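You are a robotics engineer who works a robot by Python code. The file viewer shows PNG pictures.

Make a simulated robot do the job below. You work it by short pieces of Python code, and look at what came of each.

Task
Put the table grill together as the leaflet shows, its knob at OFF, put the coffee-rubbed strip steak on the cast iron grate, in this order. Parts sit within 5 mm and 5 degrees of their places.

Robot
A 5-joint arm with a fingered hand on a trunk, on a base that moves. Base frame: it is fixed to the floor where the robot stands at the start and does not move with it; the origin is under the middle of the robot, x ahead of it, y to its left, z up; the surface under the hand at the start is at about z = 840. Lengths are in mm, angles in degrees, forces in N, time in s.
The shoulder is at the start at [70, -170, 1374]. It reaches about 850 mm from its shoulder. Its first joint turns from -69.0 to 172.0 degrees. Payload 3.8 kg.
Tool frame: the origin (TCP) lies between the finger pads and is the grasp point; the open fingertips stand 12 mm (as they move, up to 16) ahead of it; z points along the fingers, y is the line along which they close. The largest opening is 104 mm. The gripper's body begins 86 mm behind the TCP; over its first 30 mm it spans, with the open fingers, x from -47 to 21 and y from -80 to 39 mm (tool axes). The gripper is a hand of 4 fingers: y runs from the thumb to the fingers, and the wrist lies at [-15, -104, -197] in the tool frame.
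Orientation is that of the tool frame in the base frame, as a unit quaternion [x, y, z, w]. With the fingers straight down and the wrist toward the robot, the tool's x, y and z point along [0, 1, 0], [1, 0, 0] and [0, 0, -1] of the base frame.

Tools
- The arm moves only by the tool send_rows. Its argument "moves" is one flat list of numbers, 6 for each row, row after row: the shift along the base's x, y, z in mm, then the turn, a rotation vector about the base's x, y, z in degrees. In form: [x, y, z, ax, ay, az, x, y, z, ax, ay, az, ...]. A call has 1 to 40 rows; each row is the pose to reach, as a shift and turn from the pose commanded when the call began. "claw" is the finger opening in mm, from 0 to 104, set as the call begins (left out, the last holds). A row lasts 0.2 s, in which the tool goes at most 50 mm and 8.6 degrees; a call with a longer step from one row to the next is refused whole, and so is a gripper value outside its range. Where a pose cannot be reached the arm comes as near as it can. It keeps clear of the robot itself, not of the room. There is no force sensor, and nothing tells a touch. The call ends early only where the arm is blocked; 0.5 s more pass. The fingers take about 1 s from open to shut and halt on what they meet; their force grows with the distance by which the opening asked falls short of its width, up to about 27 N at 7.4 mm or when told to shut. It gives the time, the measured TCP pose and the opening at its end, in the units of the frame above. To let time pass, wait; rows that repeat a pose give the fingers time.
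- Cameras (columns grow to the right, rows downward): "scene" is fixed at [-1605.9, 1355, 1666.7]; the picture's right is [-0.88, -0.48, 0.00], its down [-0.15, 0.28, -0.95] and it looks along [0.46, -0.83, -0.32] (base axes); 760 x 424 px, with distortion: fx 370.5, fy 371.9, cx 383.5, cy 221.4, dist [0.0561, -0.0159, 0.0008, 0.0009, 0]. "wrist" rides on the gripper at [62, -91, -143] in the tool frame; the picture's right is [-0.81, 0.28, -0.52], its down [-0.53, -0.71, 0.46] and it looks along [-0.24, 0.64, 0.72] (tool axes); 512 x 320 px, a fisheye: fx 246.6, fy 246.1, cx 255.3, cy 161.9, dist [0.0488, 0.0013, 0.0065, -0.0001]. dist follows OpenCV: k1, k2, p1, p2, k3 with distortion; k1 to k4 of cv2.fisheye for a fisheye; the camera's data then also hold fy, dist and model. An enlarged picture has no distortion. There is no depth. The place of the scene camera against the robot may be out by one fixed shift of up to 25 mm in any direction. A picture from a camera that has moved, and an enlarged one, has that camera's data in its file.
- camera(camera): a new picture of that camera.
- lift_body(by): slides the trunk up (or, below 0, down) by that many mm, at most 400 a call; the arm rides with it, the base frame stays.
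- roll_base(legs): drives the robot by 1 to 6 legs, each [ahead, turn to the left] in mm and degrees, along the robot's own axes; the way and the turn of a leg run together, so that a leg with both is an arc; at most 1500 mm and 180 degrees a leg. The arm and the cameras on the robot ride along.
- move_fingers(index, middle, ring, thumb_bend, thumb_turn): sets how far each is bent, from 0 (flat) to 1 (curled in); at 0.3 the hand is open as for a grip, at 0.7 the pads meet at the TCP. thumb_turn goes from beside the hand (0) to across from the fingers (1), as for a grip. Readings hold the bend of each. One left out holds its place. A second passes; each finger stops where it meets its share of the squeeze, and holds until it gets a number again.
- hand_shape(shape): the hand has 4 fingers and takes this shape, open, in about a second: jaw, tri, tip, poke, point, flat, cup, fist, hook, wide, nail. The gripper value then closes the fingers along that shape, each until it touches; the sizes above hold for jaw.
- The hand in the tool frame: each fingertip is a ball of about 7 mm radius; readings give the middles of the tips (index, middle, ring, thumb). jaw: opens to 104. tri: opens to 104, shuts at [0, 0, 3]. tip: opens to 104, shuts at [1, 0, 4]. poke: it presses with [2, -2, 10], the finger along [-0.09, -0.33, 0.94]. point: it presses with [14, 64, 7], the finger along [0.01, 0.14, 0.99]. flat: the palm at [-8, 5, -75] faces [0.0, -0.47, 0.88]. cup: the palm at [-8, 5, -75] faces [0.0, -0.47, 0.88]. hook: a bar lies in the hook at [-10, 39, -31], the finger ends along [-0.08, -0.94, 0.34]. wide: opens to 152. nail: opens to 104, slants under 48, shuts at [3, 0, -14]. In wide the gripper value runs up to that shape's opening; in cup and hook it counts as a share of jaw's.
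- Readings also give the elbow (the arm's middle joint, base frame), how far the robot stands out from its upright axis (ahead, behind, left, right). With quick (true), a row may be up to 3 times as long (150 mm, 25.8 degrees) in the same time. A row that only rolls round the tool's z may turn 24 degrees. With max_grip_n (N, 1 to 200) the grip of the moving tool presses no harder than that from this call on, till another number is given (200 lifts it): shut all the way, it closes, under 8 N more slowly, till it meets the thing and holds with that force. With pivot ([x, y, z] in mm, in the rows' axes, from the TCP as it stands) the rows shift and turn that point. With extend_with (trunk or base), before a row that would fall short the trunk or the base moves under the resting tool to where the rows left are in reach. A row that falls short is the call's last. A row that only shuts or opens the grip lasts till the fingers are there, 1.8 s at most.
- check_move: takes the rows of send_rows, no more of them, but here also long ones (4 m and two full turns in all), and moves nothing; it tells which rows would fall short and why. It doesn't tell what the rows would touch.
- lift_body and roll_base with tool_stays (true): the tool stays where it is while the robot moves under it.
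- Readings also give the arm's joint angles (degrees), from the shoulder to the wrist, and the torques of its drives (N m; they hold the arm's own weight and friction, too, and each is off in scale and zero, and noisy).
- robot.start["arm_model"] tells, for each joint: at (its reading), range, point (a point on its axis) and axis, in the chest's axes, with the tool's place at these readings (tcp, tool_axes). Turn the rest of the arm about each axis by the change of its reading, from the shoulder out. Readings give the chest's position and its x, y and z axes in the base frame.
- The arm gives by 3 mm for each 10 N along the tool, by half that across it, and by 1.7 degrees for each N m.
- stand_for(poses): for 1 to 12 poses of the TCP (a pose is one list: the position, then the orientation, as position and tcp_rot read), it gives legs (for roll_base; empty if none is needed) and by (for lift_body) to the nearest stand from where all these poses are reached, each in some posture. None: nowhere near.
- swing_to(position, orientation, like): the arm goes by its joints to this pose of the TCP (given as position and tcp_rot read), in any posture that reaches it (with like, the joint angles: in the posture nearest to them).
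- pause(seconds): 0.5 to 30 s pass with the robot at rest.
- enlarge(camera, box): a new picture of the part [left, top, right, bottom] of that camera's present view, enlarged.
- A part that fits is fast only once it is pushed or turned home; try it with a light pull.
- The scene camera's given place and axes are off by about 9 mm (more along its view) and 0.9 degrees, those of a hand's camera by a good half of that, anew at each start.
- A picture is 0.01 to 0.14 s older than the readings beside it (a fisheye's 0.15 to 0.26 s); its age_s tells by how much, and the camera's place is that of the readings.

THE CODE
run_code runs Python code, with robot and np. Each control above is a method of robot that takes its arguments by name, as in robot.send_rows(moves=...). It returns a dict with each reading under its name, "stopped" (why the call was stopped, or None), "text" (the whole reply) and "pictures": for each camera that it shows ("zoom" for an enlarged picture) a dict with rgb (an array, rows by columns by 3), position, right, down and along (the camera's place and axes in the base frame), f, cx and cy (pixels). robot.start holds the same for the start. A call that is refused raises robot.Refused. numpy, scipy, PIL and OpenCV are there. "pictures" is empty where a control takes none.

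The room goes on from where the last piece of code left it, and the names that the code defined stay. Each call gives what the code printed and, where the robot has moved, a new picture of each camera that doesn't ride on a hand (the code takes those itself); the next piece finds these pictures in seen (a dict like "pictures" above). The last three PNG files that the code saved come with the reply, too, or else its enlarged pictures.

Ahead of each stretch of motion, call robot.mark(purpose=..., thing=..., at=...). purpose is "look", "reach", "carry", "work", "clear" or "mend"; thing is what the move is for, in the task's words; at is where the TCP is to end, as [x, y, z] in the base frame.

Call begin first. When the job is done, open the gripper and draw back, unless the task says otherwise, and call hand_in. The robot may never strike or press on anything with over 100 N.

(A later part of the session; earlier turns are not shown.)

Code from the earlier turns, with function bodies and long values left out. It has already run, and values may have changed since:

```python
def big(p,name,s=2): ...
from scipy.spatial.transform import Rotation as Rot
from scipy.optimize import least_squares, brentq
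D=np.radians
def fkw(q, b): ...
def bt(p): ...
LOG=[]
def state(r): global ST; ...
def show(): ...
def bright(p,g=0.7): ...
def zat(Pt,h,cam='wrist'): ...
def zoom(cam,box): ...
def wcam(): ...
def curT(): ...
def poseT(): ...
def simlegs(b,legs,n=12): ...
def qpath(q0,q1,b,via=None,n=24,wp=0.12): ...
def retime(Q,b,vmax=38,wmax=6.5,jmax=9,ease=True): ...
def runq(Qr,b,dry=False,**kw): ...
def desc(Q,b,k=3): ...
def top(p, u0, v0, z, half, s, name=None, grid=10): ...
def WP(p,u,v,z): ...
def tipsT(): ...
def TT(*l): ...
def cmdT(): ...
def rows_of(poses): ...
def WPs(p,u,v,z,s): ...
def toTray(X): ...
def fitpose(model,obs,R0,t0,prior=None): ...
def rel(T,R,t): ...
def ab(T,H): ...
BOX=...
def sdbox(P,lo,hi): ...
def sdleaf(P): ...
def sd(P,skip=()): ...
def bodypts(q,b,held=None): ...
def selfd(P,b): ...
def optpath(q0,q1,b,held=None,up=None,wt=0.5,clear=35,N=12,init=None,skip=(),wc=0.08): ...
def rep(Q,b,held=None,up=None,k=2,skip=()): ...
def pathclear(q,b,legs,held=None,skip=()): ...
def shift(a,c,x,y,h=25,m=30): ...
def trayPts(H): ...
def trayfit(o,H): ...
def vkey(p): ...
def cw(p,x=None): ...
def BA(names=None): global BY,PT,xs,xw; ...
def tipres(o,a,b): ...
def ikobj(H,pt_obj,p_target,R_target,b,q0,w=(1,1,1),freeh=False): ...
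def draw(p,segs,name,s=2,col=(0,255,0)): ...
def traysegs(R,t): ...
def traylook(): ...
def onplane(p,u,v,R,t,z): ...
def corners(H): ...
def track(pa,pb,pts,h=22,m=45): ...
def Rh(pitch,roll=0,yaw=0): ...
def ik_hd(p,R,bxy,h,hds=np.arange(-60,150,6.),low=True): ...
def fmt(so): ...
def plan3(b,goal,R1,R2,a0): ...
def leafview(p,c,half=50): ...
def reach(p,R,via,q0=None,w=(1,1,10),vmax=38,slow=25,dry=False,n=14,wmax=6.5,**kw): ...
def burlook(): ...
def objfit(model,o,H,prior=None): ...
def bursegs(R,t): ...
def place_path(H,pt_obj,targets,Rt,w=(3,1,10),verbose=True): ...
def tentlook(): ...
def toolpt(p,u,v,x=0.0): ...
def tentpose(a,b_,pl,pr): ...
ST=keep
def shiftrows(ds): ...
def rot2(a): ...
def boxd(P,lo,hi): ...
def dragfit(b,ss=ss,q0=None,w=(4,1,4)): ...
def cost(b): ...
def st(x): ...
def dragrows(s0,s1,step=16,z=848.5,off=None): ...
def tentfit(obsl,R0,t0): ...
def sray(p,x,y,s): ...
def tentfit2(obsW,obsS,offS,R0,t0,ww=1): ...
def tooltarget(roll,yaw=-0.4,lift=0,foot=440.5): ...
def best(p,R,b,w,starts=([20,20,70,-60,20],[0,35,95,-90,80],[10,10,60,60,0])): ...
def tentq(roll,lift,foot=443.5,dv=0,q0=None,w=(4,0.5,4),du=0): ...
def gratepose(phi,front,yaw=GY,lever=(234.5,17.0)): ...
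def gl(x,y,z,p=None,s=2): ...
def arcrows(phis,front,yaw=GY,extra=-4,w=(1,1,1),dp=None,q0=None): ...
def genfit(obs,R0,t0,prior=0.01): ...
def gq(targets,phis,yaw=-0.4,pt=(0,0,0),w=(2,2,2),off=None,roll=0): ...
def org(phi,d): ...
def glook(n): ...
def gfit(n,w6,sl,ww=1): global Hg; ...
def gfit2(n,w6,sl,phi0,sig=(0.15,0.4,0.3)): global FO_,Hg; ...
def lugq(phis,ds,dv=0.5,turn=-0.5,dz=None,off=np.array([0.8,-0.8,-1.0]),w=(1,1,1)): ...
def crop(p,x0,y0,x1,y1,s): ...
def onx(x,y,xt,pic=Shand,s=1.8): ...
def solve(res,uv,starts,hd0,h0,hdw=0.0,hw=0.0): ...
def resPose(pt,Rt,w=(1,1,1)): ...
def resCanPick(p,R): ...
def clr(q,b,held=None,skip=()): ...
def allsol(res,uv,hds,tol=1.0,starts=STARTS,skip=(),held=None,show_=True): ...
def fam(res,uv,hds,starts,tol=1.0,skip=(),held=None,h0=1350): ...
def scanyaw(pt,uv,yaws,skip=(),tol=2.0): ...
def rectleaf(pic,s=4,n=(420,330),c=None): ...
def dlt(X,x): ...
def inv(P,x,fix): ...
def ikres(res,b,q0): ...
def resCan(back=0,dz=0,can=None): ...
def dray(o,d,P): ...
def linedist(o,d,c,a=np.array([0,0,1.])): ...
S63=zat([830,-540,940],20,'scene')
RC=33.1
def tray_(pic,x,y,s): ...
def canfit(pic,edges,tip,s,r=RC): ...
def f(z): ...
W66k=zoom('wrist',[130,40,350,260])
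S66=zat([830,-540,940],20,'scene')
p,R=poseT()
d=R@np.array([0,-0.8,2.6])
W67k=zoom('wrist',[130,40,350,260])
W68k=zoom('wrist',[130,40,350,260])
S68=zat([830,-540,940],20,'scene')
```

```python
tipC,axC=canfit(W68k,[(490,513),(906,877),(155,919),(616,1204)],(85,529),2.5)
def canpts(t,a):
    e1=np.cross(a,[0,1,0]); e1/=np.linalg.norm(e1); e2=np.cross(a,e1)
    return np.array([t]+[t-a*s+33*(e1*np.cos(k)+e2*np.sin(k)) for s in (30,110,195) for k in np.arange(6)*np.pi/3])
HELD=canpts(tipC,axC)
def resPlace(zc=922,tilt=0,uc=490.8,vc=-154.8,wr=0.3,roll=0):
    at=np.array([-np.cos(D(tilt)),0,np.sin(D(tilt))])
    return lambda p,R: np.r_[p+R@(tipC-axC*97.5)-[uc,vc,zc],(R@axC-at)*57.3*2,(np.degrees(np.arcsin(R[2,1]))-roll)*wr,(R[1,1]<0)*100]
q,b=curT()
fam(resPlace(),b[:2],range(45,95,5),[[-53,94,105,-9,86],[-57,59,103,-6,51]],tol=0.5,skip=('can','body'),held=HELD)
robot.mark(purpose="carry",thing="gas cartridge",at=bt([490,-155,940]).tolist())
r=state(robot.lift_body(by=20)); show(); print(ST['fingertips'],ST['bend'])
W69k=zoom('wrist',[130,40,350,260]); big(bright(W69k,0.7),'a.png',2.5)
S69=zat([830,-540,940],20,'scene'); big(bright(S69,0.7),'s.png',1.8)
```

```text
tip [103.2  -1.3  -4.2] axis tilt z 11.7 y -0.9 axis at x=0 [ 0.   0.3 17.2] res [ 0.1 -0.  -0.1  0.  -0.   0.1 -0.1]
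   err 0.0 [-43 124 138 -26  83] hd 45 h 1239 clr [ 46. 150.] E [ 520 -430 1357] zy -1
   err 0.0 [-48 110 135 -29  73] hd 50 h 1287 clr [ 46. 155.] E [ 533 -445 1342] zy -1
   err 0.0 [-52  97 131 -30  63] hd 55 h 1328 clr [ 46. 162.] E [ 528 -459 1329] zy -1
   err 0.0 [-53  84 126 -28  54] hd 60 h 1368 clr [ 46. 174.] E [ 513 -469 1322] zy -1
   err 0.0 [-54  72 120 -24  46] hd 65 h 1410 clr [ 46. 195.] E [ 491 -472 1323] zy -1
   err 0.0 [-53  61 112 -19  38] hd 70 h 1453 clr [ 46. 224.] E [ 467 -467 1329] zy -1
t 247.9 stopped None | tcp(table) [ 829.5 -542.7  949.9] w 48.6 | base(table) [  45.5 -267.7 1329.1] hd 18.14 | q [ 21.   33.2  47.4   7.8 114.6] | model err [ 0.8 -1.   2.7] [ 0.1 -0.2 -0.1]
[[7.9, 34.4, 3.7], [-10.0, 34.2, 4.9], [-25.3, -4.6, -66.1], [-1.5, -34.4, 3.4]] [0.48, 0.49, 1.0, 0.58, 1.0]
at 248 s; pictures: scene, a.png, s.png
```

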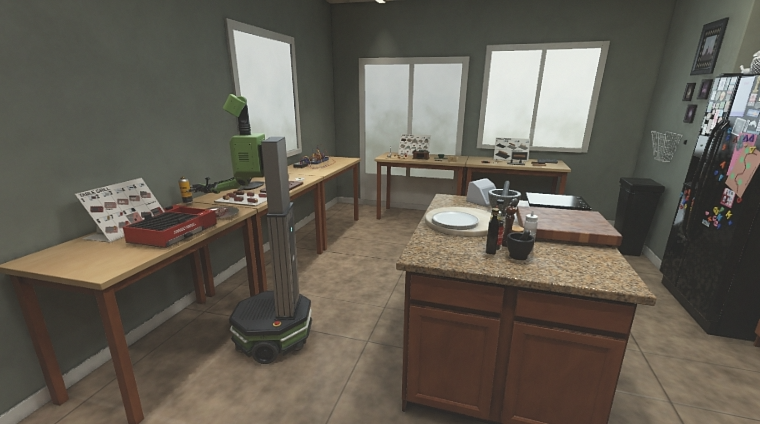

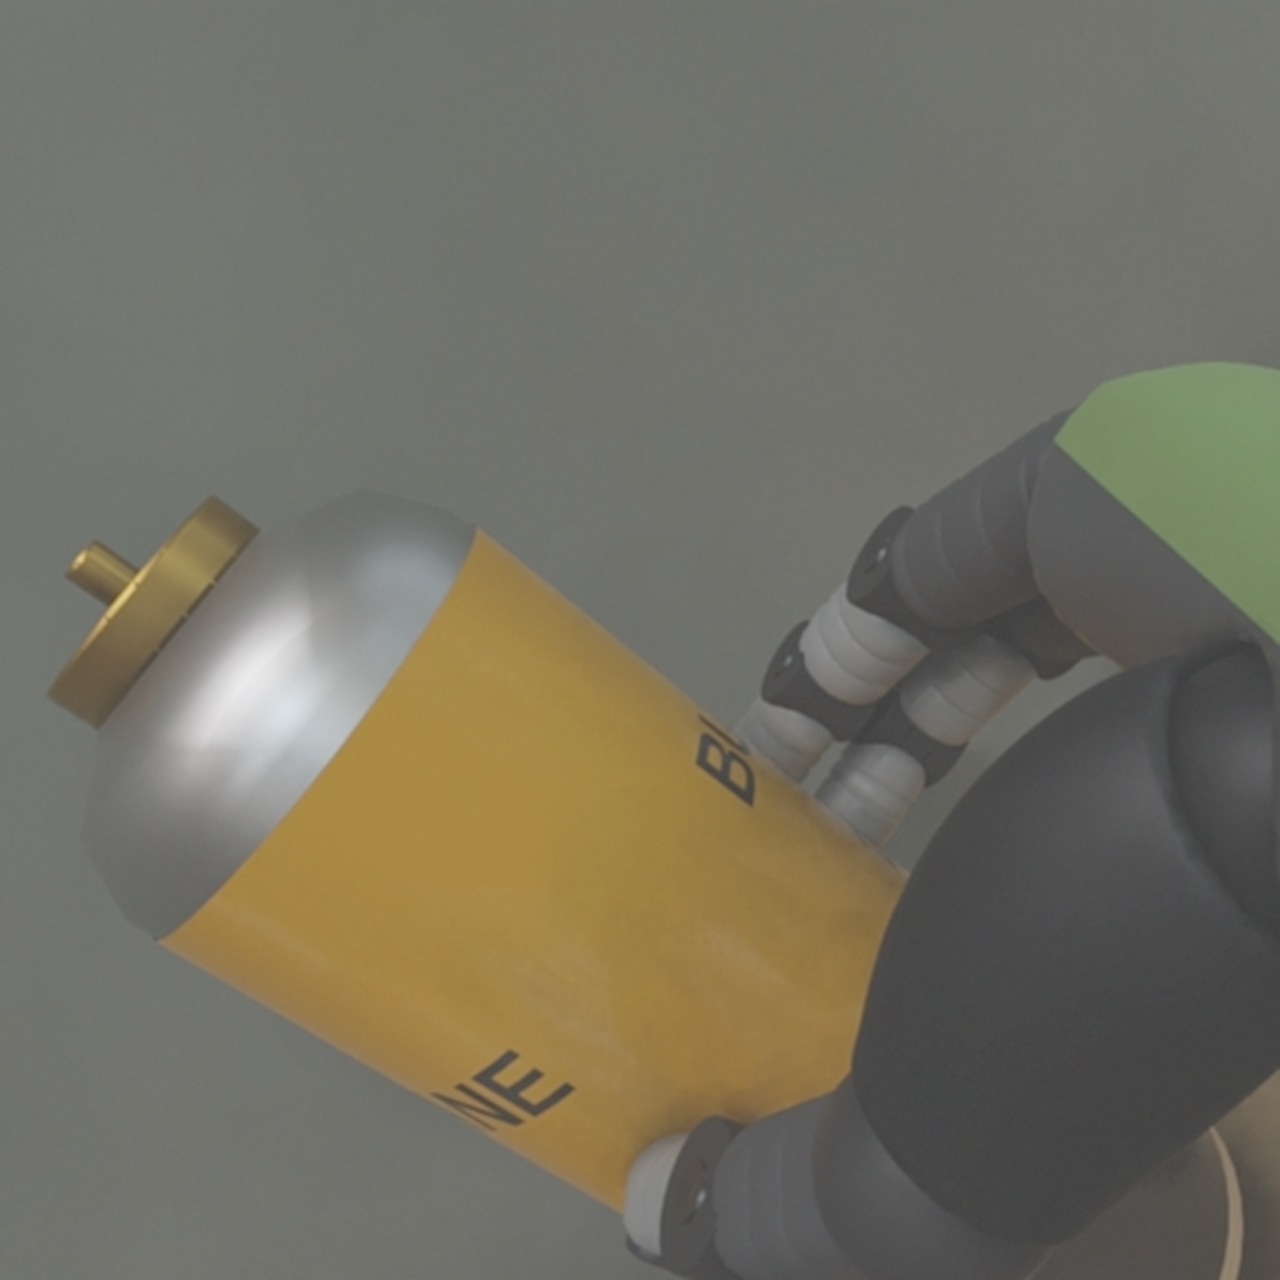

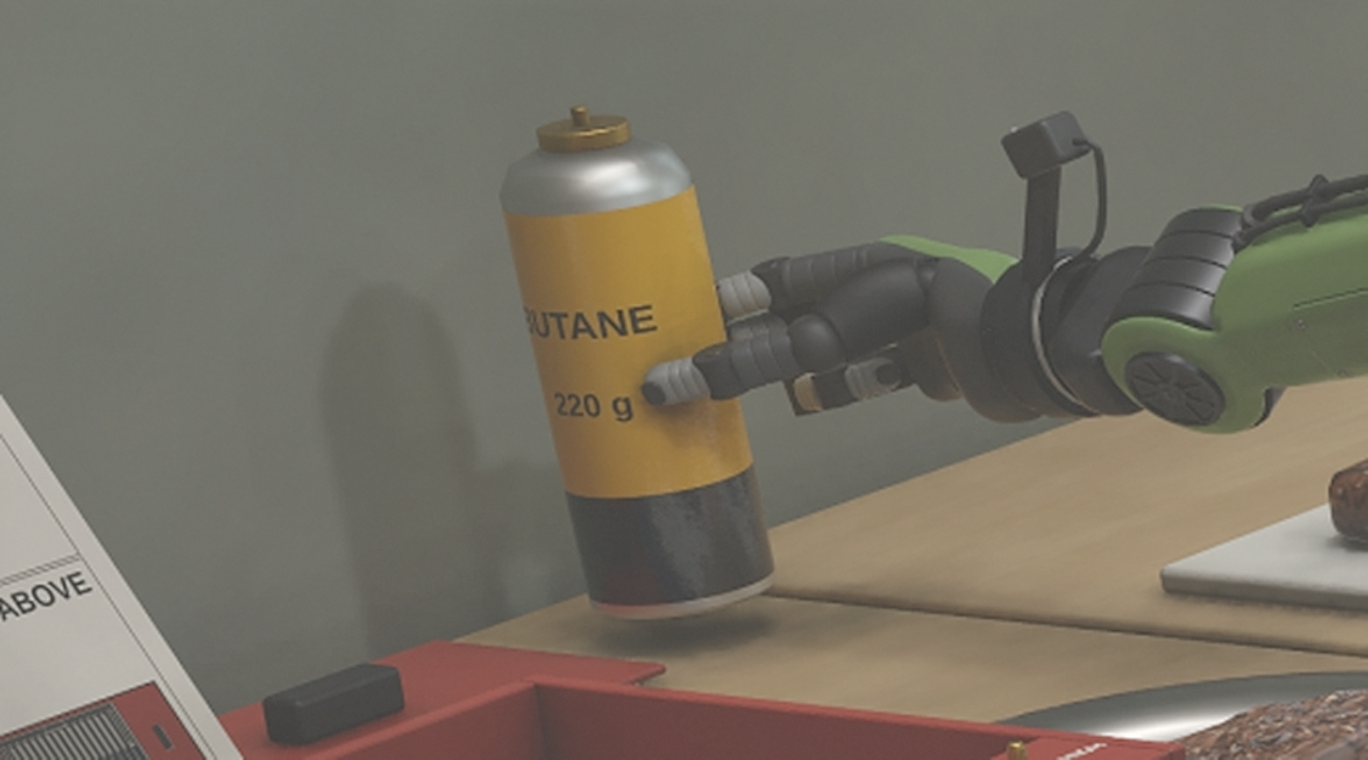

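```python
canfit(W69k,[(476,527),(910,878),(159,941),(624,1213)],(80,558),2.5)
r=state(robot.pause(seconds=1.0)); show(); print(ST['fingertips'],ST['bend'])
W70k=zoom('wrist',[130,40,350,260]); big(bright(W70k,0.7),'a.png',2.5)
```

```text
tip [104.2   0.5  -2.6] axis tilt z 9.3 y -1.0 axis at x=0 [ 0.   2.4 14.4] res [ 0.  -0.  -0.1  0.  -0.   0.1 -0. ]
t 248.9 stopped None | tcp(table) [ 829.3 -542.7  950.3] w 48.6 | base(table) [  44.8 -265.4 1330.1] hd 18.14 | q [ 21.1  33.2  47.3   7.8 114.5] | model err [0.3 1.  3.6] [-0.1 -0.  -0.1]
[[7.9, 34.4, 3.7], [-10.0, 34.2, 4.9], [-25.3, -4.6, -66.1], [-1.5, -34.4, 3.4]] [0.48, 0.49, 1.0, 0.58, 1.0]
at 249 s; pictures: scene, a.png
```

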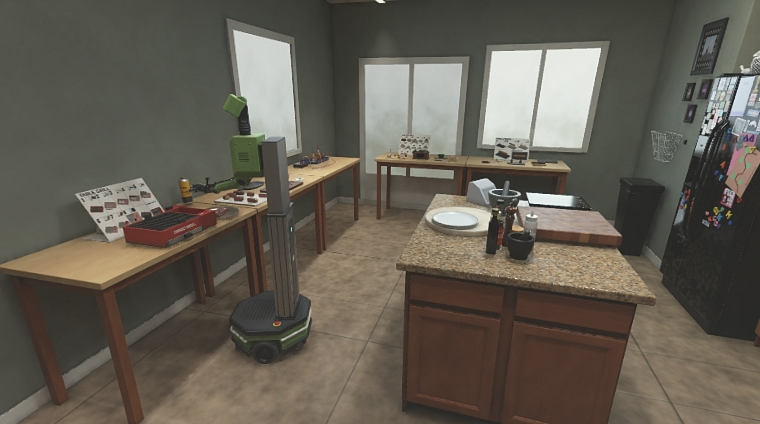

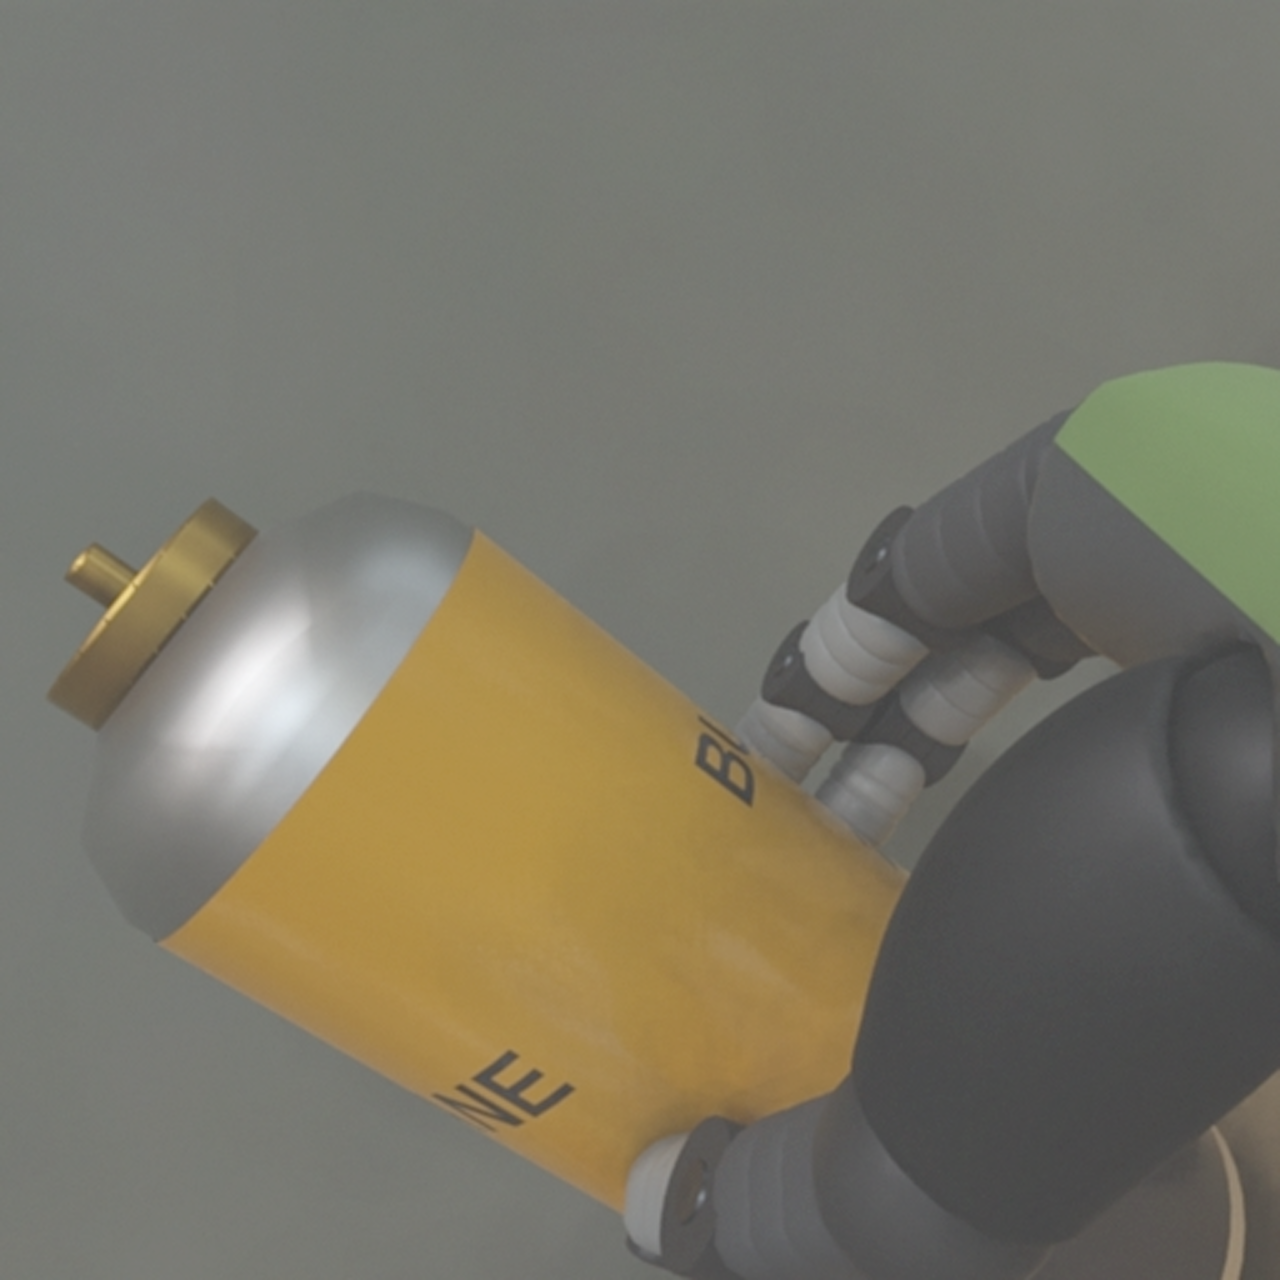

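```python
tipC=np.array([104.0,0,-2.4]); axC=np.array([np.cos(D(9.5)),-0.015,-np.sin(D(9.5))]); axC/=np.linalg.norm(axC); HELD=canpts(tipC,axC)
BOX.pop('can',None); BOX['cover']=([798,-480,840],[909,-270,870]); BOX['lugs']=([345,15,940],[595,65,965]); BOX['spindle']=([355,-172,940],[371,-156,956])
q,b=curT()
o=solve(resPlace(),b[:2],[[-54,72,120,-24,46]],65,1410,hw=1.0)[0]; print(o[0],o[1],o[2]); bP=o[2]
for zc in (922,950,980,1010):
    qq,e=ikres(resPlace(zc),bP,o[1]); p_,R_=fkw(qq,bP)[:2]; print(zc,np.round(qq,1),'roll %.1f'%np.degrees(np.arcsin(R_[2,1])),np.round(clr(qq,bP,HELD)))
qpre=qq
b1=[b[0],b[1],b[2],1410]
Qo=optpath(q,qpre,b1,held=HELD,clear=60); Q=retime(Qo,b1,vmax=32,wmax=5.5,jmax=8); rep(Q,b1,HELD,up=axC)
pathclear(qpre,b1,[[0,bP[2]-b[2]]],HELD)
```

```text
2.3411194853510924e-06 [-54.7  73.7 118.6 -21.1  48.7] [np.float64(44.849527694342875), np.float64(-265.3909001182866), np.float64(65.09260382625229), np.float64(1410.0000000000002)]
922 [-54.7  73.7 118.6 -21.1  48.7] roll 0.0 [-49. 201.]
950 [-62.1  97.9 125.1 -32.5  70.5] roll -11.0 [-27. 181.]
980 [-61.7 100.9 132.5 -46.2  72. ] roll -12.0 [-11. 155.]
1010 [-59.6  99.9 139.4 -58.3  69.8] roll -11.0 [ 10. 134.]
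[19, 34, 50, 6, 113] [823, -546, 1034] clr 67(20) self 205 tilt 4
[11, 39, 61, 1, 109] [794, -559, 1034] clr 89(28) self 223 tilt 15
[3, 43, 71, -5, 105] [765, -567, 1034] clr 78(29) self 244 tilt 25
[-4, 48, 80, -10, 101] [736, -570, 1034] clr 68(28) self 265 tilt 36
[-11, 54, 88, -15, 97] [706, -569, 1033] clr 61(28) self 277 tilt 46
[-18, 59, 95, -21, 94] [677, -565, 1031] clr 61(27) self 288 tilt 55
[-24, 64, 102, -26, 90] [647, -559, 1028] clr 65(27) self 300 tilt 64
[-30, 70, 109, -31, 87] [617, -551, 1024] clr 70(27) self 293 tilt 73
[-36, 75, 115, -36, 84] [585, -543, 1020] clr 76(27) self 262 tilt 81
[-42, 81, 121, -42, 80] [552, -533, 1017] clr 83(27) self 230 tilt 88
[-47, 87, 127, -47, 77] [517, -524, 1014] clr 76(15) self 198 tilt 94
[-53, 93, 132, -52, 74] [480, -515, 1013] clr 69(15) self 167 tilt 99
[-58, 98, 138, -57, 71] [442, -507, 1014] clr 66(15) self 140 tilt 102
[-60, 100, 139, -58, 70] [432, -506, 1014] clr 67(15) self 134 tilt 103
leg clear 49 arm clear 10 at step 10 end [  44.8 -265.4   65.1] base u range 45 45
at 249 s; pictures: none, as the robot has not moved
```

```python
def jac(q,b):
    p0,R0=fkw(q,b)[:2]; J=[]
    for i in range(5):
        d=np.zeros(5); d[i]=0.01; p1,R1=fkw(q+d,b)[:2]; J.append(np.r_[p1-p0,Rot.from_matrix(R1@R0.T).as_rotvec(degrees=True)]/0.01)
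    return np.array(J).T
def constraint(q,b):
    n=np.linalg.svd(jac(q,b))[0][:,-1]; return n/np.linalg.norm(n[3:])
np.set_printoptions(precision=3,suppress=True)
for hd,h in [(55,1328),(60,1368),(65,1410)]:
    o=solve(resPlace(),b[:2],[[-54,72,120,-24,46]],hd,h,hw=1.0)[0]; print(o[1].round(1),np.round(o[2][2:],1),'n',constraint(o[1],o[2]))
np.set_printoptions(precision=1,suppress=True)
o=solve(resPlace(),b[:2],[[-54,72,120,-24,46]],60,1365,hw=1.0)[0]; bP=o[2]; qP=o[1]
b1=[b[0],b[1],b[2],1455]
Qo=optpath(q,qP,b1,held=HELD,clear=60); Q=retime(Qo,b1,vmax=32,wmax=5.5,jmax=8); rep(Q,b1,HELD,up=axC,k=3)
pathclear(qP,b1,[[0,bP[2]-b[2]]],HELD)
```

```text
[-52.1  98.4 129.6 -25.9  65.2] [  54.5 1328. ] n [-0.125  0.522 -0.497 -0.492 -0.748 -0.446]
[-54.   85.9 124.9 -24.4  56.7] [  59.7 1368. ] n [ 0.093 -0.437  0.434  0.882  0.379  0.28 ]
[-54.7  73.7 118.6 -21.1  48.7] [  65.1 1410. ] n [-0.045  0.31  -0.321 -0.996  0.084 -0.014]
[19, 34, 50, 7, 113] [823, -544, 1078] clr 68(20) self 204 tilt 4
[8, 39, 62, 3, 105] [780, -555, 1071] clr 110(20) self 226 tilt 19
[-2, 45, 74, 0, 98] [736, -558, 1066] clr 102(29) self 252 tilt 34
[-12, 51, 84, -4, 90] [692, -553, 1061] clr 91(28) self 268 tilt 48
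[-22, 58, 94, -8, 83] [648, -543, 1054] clr 93(28) self 282 tilt 61
[-31, 65, 103, -12, 76] [602, -529, 1047] clr 99(28) self 281 tilt 72
[-39, 73, 111, -17, 70] [554, -513, 1039] clr 106(27) self 242 tilt 81
[-47, 80, 119, -21, 63] [503, -495, 1031] clr 98(21) self 205 tilt 87
[-54, 87, 125, -25, 57] [457, -480, 1027] clr 93(21) self 178 tilt 90
leg clear 49 arm clear 37 at step 10 end [  44.8 -265.4   59.3] base u range 45 45
at 249 s; pictures: none, as the robot has not moved
```

```python
o=solve(resPlace(),b[:2],[[-54,72,120,-24,46]],64,1400,hw=1.0)[0]; bP=o[2]; qP=o[1]; print(qP,bP)
r=state(robot.lift_body(by=1480-b[3])); show()
q,b=curT()
Qo=optpath(q,qP,b,held=HELD,clear=60); Q=retime(Qo,b,vmax=32,wmax=5.5,jmax=8); rep(Q,b,HELD,up=axC,k=6)
ok=runq(np.vstack([Q,Q[-1]]),b); print(ST['fingertips'],ST['bend'])
W71=wcam(); big(bright(W71,0.7),'w.png',2)
W71k=zoom('wrist',[130,40,350,260]); big(bright(W71k,0.7),'a.png',2.5)
```

```text
[-54.6  76.5 120.2 -22.   50.5] [np.float64(44.849527694342875), np.float64(-265.3909001182866), np.float64(63.81131645912574), np.float64(1400.0)]
t 251.3 stopped None | tcp(table) [ 829.  -543.3 1101.1] w 48.0 | base(table) [  45.8 -267.1 1481.4] hd 18.14 | q [ 21.4  33.   46.5   8.4 114.3] | model err [1.8 0.5 2.1] [-0.   0.   0.1]
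[20, 34, 49, 8, 113] [824, -546, 1100] clr 67(20) self 203 tilt 4
[-2, 43, 72, 1, 95] [731, -560, 1072] clr 103(28) self 244 tilt 35
[-22, 54, 91, -7, 79] [634, -553, 1048] clr 85(28) self 268 tilt 62
[-41, 67, 108, -15, 63] [528, -533, 1028] clr 89(27) self 241 tilt 82
[-55, 76, 120, -22, 51] [439, -514, 1018] clr 85(15) self 195 tilt 90
t 256.7 stopped None | tcp(table) [ 439.5 -513.  1016.5] w 0.0 | base(table) [  44.9 -266.4 1480.2] hd 18.14 | q [-54.7  77.  120.1 -21.8  51. ] | model err [-0.1 -0.3  1.1] [0.  0.1 0.1]
[[7.1, 0.7, 1.9], [-9.6, -7.1, -2.7], [-25.3, -6.0, -64.6], [-0.4, 10.3, -2.3]] [0.72, 0.75, 1.0, 0.7, 1.0]
at 257 s; pictures: scene, w.png, a.png
```

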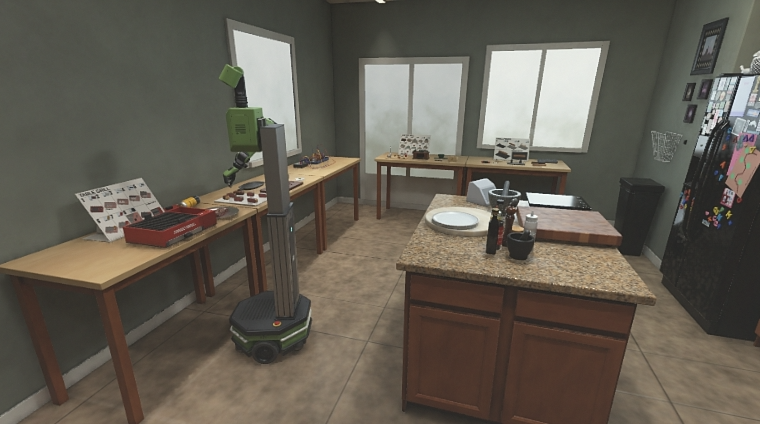

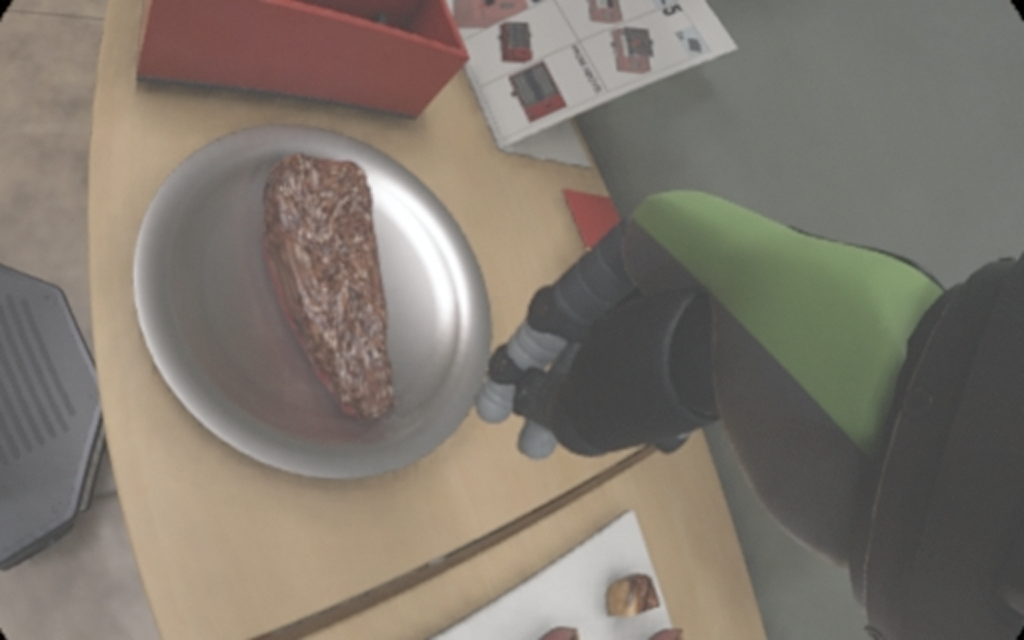

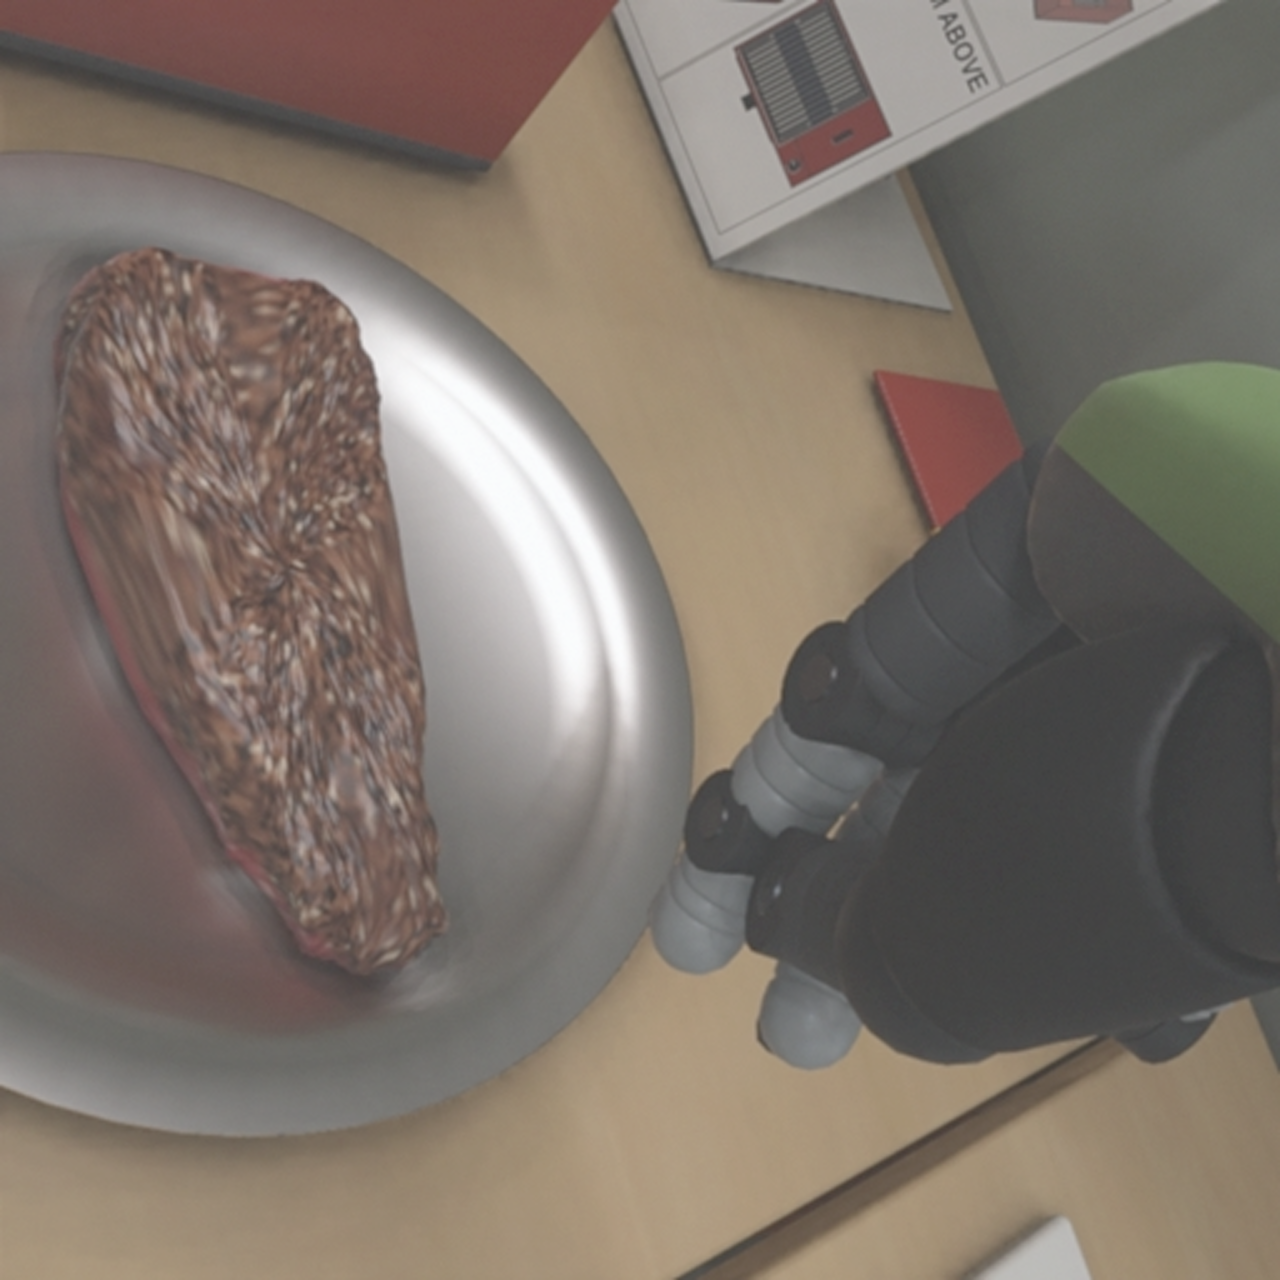

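```python
S72=zoom('scene',[165,185,225,220]); big(bright(S72,0.7),'s.png',2)
S72b=zoom('scene',[200,175,300,230]); big(bright(S72b,0.7),'b.png',2)
print([ (l['time_s'],l['width'],l['bend'],l['fingertips'][3]) for l in LOG[-4:]])
```

```text
[(247.9, 48.6, [0.48, 0.49, 1.0, 0.58, 1.0], [-1.5, -34.4, 3.4]), (248.9, 48.6, [0.48, 0.49, 1.0, 0.58, 1.0], [-1.5, -34.4, 3.4]), (251.3, 48.0, [0.48, 0.49, 1.0, 0.55, 1.0], [-1.5, -34.4, 3.4]), (256.7, 0.0, [0.72, 0.75, 1.0, 0.7, 1.0], [-0.4, 10.3, -2.3])]
at 257 s; pictures: s.png, b.png
```

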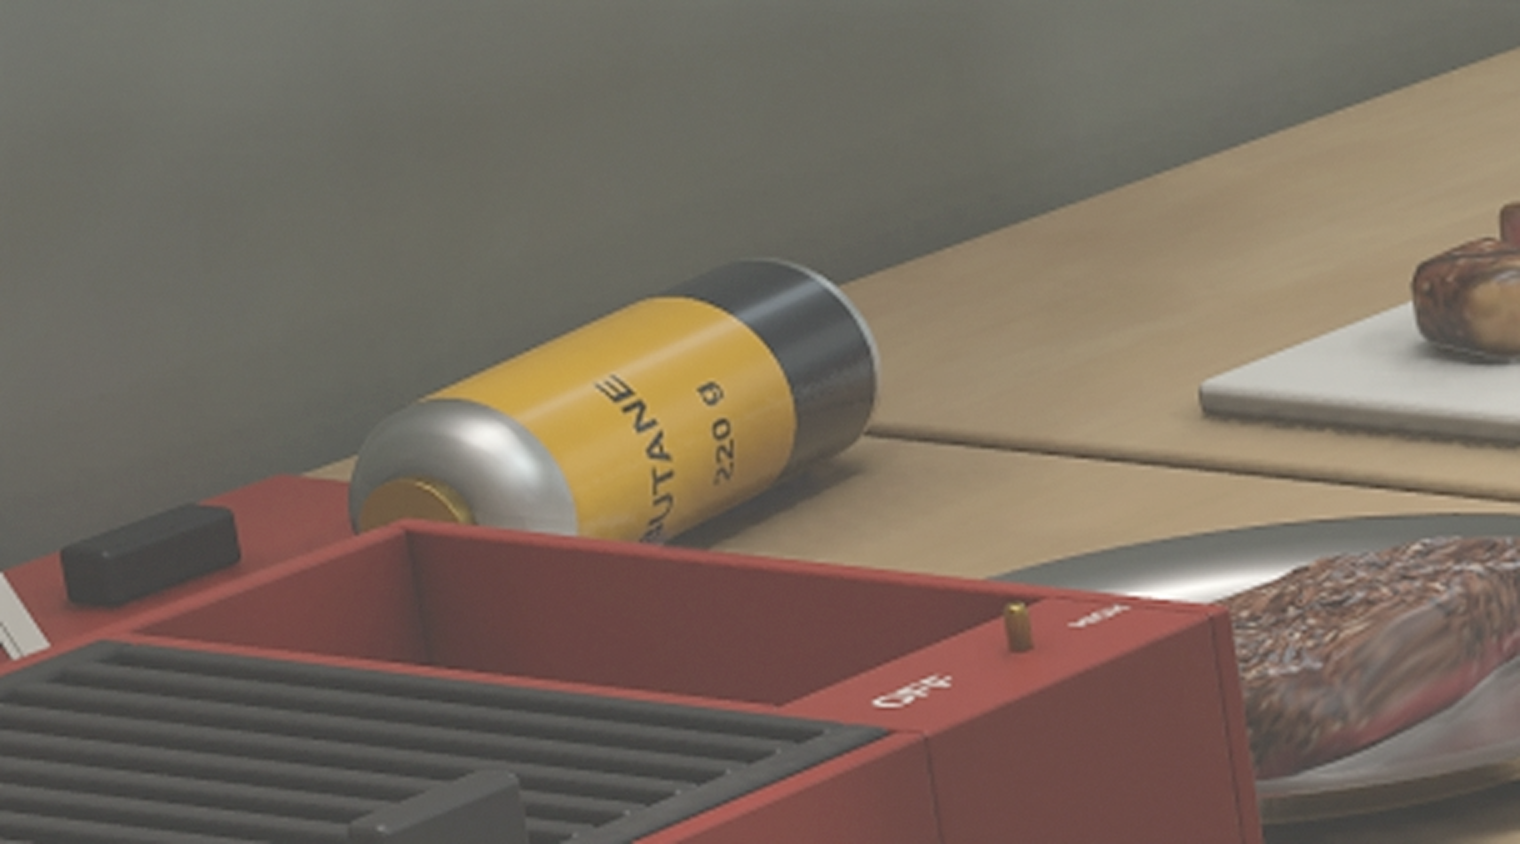

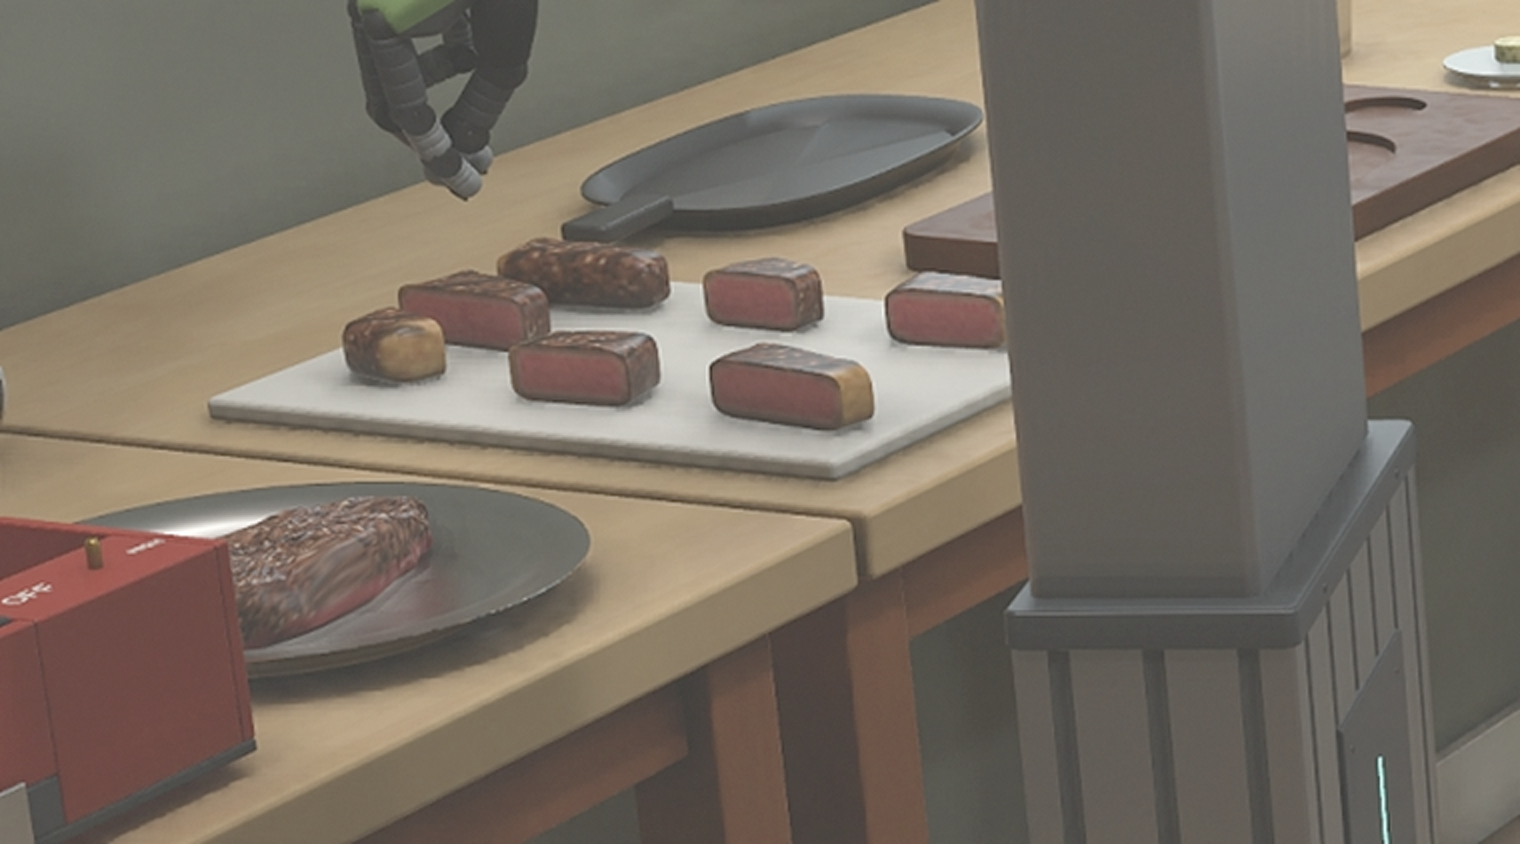

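```python
def lyingfit(obs,ends,z0,x0,off=np.zeros(3)):
    def mk(z): a=np.array([np.cos(D(z[2])),np.sin(D(z[2])),0]); return np.array([z[0],z[1],z0]),a   # bottom centre, axis
    def f(z):
        c,a=mk(z); r=[]
        for pic,x,y,s in obs: o,d=sray(pic,x,y,s); r.append(linedist(o+off,d,c,a)-RC)
        for pic,x,y,s,L,rad in ends:
            o,d=sray(pic,x,y,s); o=o+off; t=((c+a*L-o)@a)/(d@a); r.append((np.linalg.norm(o+t*d-c-a*L)-rad)*abs(d@a))
        return np.array(r)
    S=least_squares(f,x0); c,a=mk(S.x); print('bottom',c,'yaw %.1f'%S.x[2],'mid',c+a*90,'res',np.round(S.fun,1)); return c,a
cB,aB=lyingfit([(S72,425,399,2),(S72,740,263,2),(S72,700,527,2),(S72,800,474,2)],[(S72,881,380,2,0,34),(S72,850,295,2,0,34),(S72,415,479,2,181,16.5),(S72,362,515,2,186,16.5)],874.7,[765,-580,90])
q,b=curT()
def resLie(c,a,zoff=5.0,up=0,L=90):
    return lambda p,R: np.r_[p+R@np.array([0,0,zoff])-(c+a*L+[0,0,up]),(R[:,0]-a)*57.3,np.degrees(np.arcsin(R[2,1]))*0.15,(R[2,2]>0)*100]
for hd in (18.14,22,26,30):
    for h in (1300,1350,1400):
        bb=[b[0],b[1],hd,h]; qq,e=ikres(resLie(cB,aB),bb,[40,20,40,-40,20]); p_,R_=fkw(qq,bb)[:2]; print(hd,h,np.round(qq),'e %.1f'%e,'roll %.1f'%np.degrees(np.arcsin(R_[2,1])),'xerr',np.round((R_[:,0]-aB)*57.3,1))
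```

```text
bottom [ 761.7 -591.6  874.7] yaw 82.8 mid [ 773.  -502.3  874.7] res [-7.4  5.   0.9 -5.2 -2.8 -0.3 -4.9  7. ]
18.14 1300 [ 14.  30.  78. -38.  34.] e 3.7 roll 24.2 xerr [ 0.7 -0.1 -0.4]
18.14 1350 [ 17.  27.  67. -32.  31.] e 3.3 roll 21.2 xerr [ 0.6 -0.1 -0.4]
18.14 1400 [ 21.  25.  54. -24.  28.] e 2.9 roll 18.5 xerr [ 0.6 -0.1 -0.5]
22 1300 [  9.  36.  80. -38.  41.] e 3.7 roll 24.2 xerr [ 0.5 -0.1 -0.3]
22 1350 [ 12.  32.  70. -32.  38.] e 3.3 roll 21.4 xerr [ 0.5 -0.1 -0.3]
22 1400 [ 16.  29.  56. -24.  34.] e 2.9 roll 18.7 xerr [ 0.5 -0.1 -0.4]
26 1300 [ 66.  32.   3. -61.   5.] e 12.0 roll -24.2 xerr [  1.9  -1.4 -11.2]
26 1350 [  7.  38.  71. -32.  45.] e 3.2 roll 21.1 xerr [ 0.4 -0.  -0.2]
26 1400 [ 12.  34.  59. -25.  41.] e 2.8 roll 18.6 xerr [ 0.4 -0.  -0.3]
30 1300 [ 65.  36.   3. -63.   6.] e 14.1 roll -25.4 xerr [  1.9  -1.8 -13.2]
30 1350 [ 59.  34.   3. -53.  10.] e 14.9 roll -20.1 xerr [  3.1  -2.2 -14. ]
30 1400 [  7.  38.  60. -25.  48.] e 2.8 roll 18.2 xerr [ 0.3 -0.  -0.2]
at 257 s; pictures: none, as the robot has not moved
```

```python
S73=zoom('scene',[176,194,202,210]); big(bright(S73,0.6),'s.png',2); print(S73['rgb'].shape)
```

```text
(422, 760, 3)
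at 257 s; pictures: s.png
```

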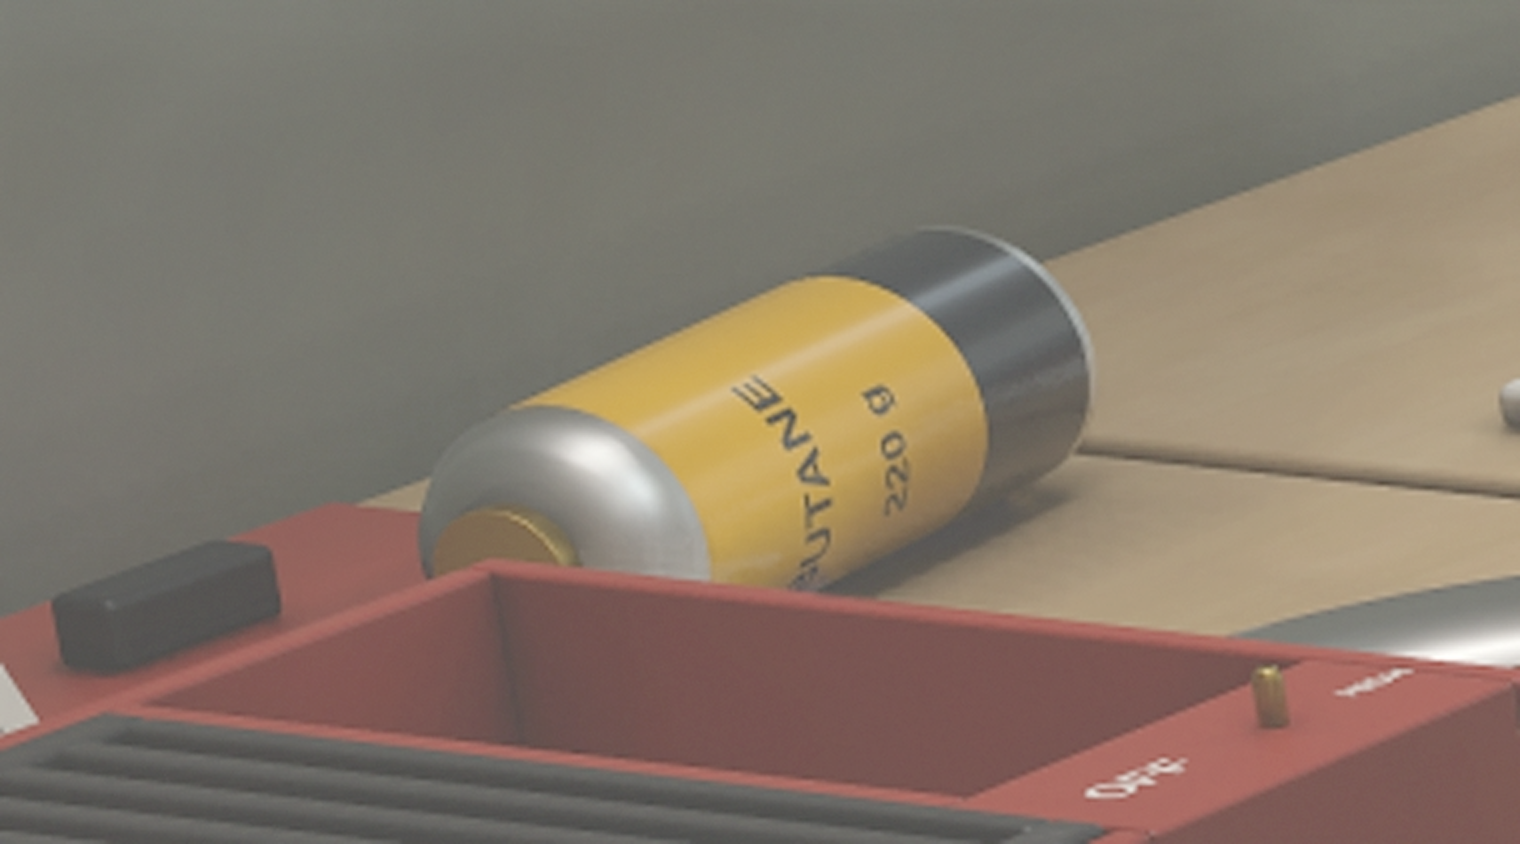

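```python
c0=np.array([841.5,-535.5,0])
def zon(pic,x,y,s,off=0):
    o,d=sray(pic,x,y,s); o=o+off; t=((c0-o)[:2]@d[:2])/(d[:2]@d[:2]); return (o+t*d)[2]
zt_=zon(S63,602,149,1.8); print([round(195-(zt_-zon(S63,x,y,1.8)),1) for x,y in [(522.5,254),(713,232),(568,533),(755,513),(559,171),(651,166),(561,187),(588,645),(775,622)]])
def circd(o,d,c,a,rad):
    e1=np.cross(a,[0,0,1.]); e1/=np.linalg.norm(e1); e2=np.cross(a,e1); k=np.linspace(0,2*np.pi,721)
    P=c+rad*(np.outer(np.cos(k),e1)+np.outer(np.sin(k),e2))-o; return np.sqrt(np.min(np.sum(P**2,1)-(P@d)**2)+0.01)
def canfit2(obs,circ,x0,zprior=None):
    def mk(z): return z[:3],np.array([np.cos(D(z[3]))*np.cos(D(z[4])),np.sin(D(z[3]))*np.cos(D(z[4])),np.sin(D(z[4]))])
    def f(z):
        c,a=mk(z); r=[linedist(*sray(pic,x,y,s),c,a)-RC for pic,x,y,s in obs]+[circd(*sray(pic,x,y,s),c+a*L,a,rad) for pic,x,y,s,L,rad in circ]
        return np.r_[r,(c[2]-zprior)*1.0,z[4]*1.0] if zprior else np.array(r)
    S=least_squares(f,x0,diff_step=1e-4); c,a=mk(S.x); print('bottom',c,'yaw %.1f tilt %.1f'%tuple(S.x[3:]),'mid',c+a*90,'res',np.round(S.fun,1)); return c,a
obs=[(S73,515,405,2),(S73,915,232,2),(S73,825,588,2),(S73,1050,468,2)]
circ=[(S73,1097,370,2,0,34),(S73,1040,262,2,0,34),(S73,988,440,2,45,33.1),(S73,900,295,2,45,33.1),(S73,640,440,2,155,33.1),(S73,708,560,2,155,33.1),(S73,490,512,2,187,16.5),(S73,434,560,2,187,16.5),(S73,556,555,2,187,16.5)]
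cB,aB=canfit2(obs,circ,[760,-580,875,85,0.1],874.7)
```

```text
[np.float64(157.2), np.float64(159.0), np.float64(46.2), np.float64(46.2), np.float64(188.0), np.float64(186.8), np.float64(181.7), np.float64(0.8), np.float64(1.4)]
bottom [ 791.3 -621.   874.8] yaw 80.3 tilt -6.9 mid [ 806.3 -532.9  864. ] res [-0.8  0.4  2.  -2.3  1.2  1.   3.8  1.6  2.4  1.2  0.9  2.7  4.1  0.1 -6.9]
at 257 s; pictures: none, as the robot has not moved
```

```python
circ=[(S73,1097,370,2,0,34),(S73,1040,262,2,0,34),(S73,988,440,2,46,33.1),(S73,900,295,2,46,33.1),(S73,640,440,2,158,33.1),(S73,708,560,2,158,33.1),(S73,490,512,2,187.5,16.5),(S73,434,560,2,187.5,16.5),(S73,556,555,2,187.5,16.5)]
for x0 in ([760,-580,875,85,0.1],[760,-560,900,85,-10],[700,-450,930,85,-10]):
    cB,aB=canfit2(obs,circ,x0)
o,d=sray(S73,960,350,2); print(o,d)
c=robot.camera(camera='scene'); S74=zoom('scene',[176,194,202,210]); print(np.abs(S74['rgb'].astype(int)-S73['rgb'].astype(int)).mean())
W74=zoom('wrist',[255,80,375,200]); big(bright(W74,0.6),'a.png',2.5)
```

```text
bottom [ 768.  -596.   885.5] yaw 81.4 tilt -7.5 mid [ 781.2 -507.8  873.8] res [-0.  -0.9  1.2 -1.8  2.5  1.   3.3  2.4  0.9  0.8  0.5  3.1  3.2]
bottom [ 765.8 -593.6  886.6] yaw 81.6 tilt -7.6 mid [ 778.9 -505.3  874.7] res [ 0.1 -1.   1.1 -1.8  2.6  1.   3.2  2.5  0.9  0.9  0.3  3.1  3.2]
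bottom [ 741.7 -503.9  891.9] yaw 101.1 tilt 0.5 mid [ 724.5 -415.6  892.6] res [ 0.1 -2.  -0.4 -1.7  0.2  0.4  0.3  0.2  0.5  1.5  0.3  1.9  0.3]
[-1272.7  1669.8  1656.4] [ 0.7 -0.7 -0.2]
0.8141774756797207
at 257 s; pictures: a.png
```

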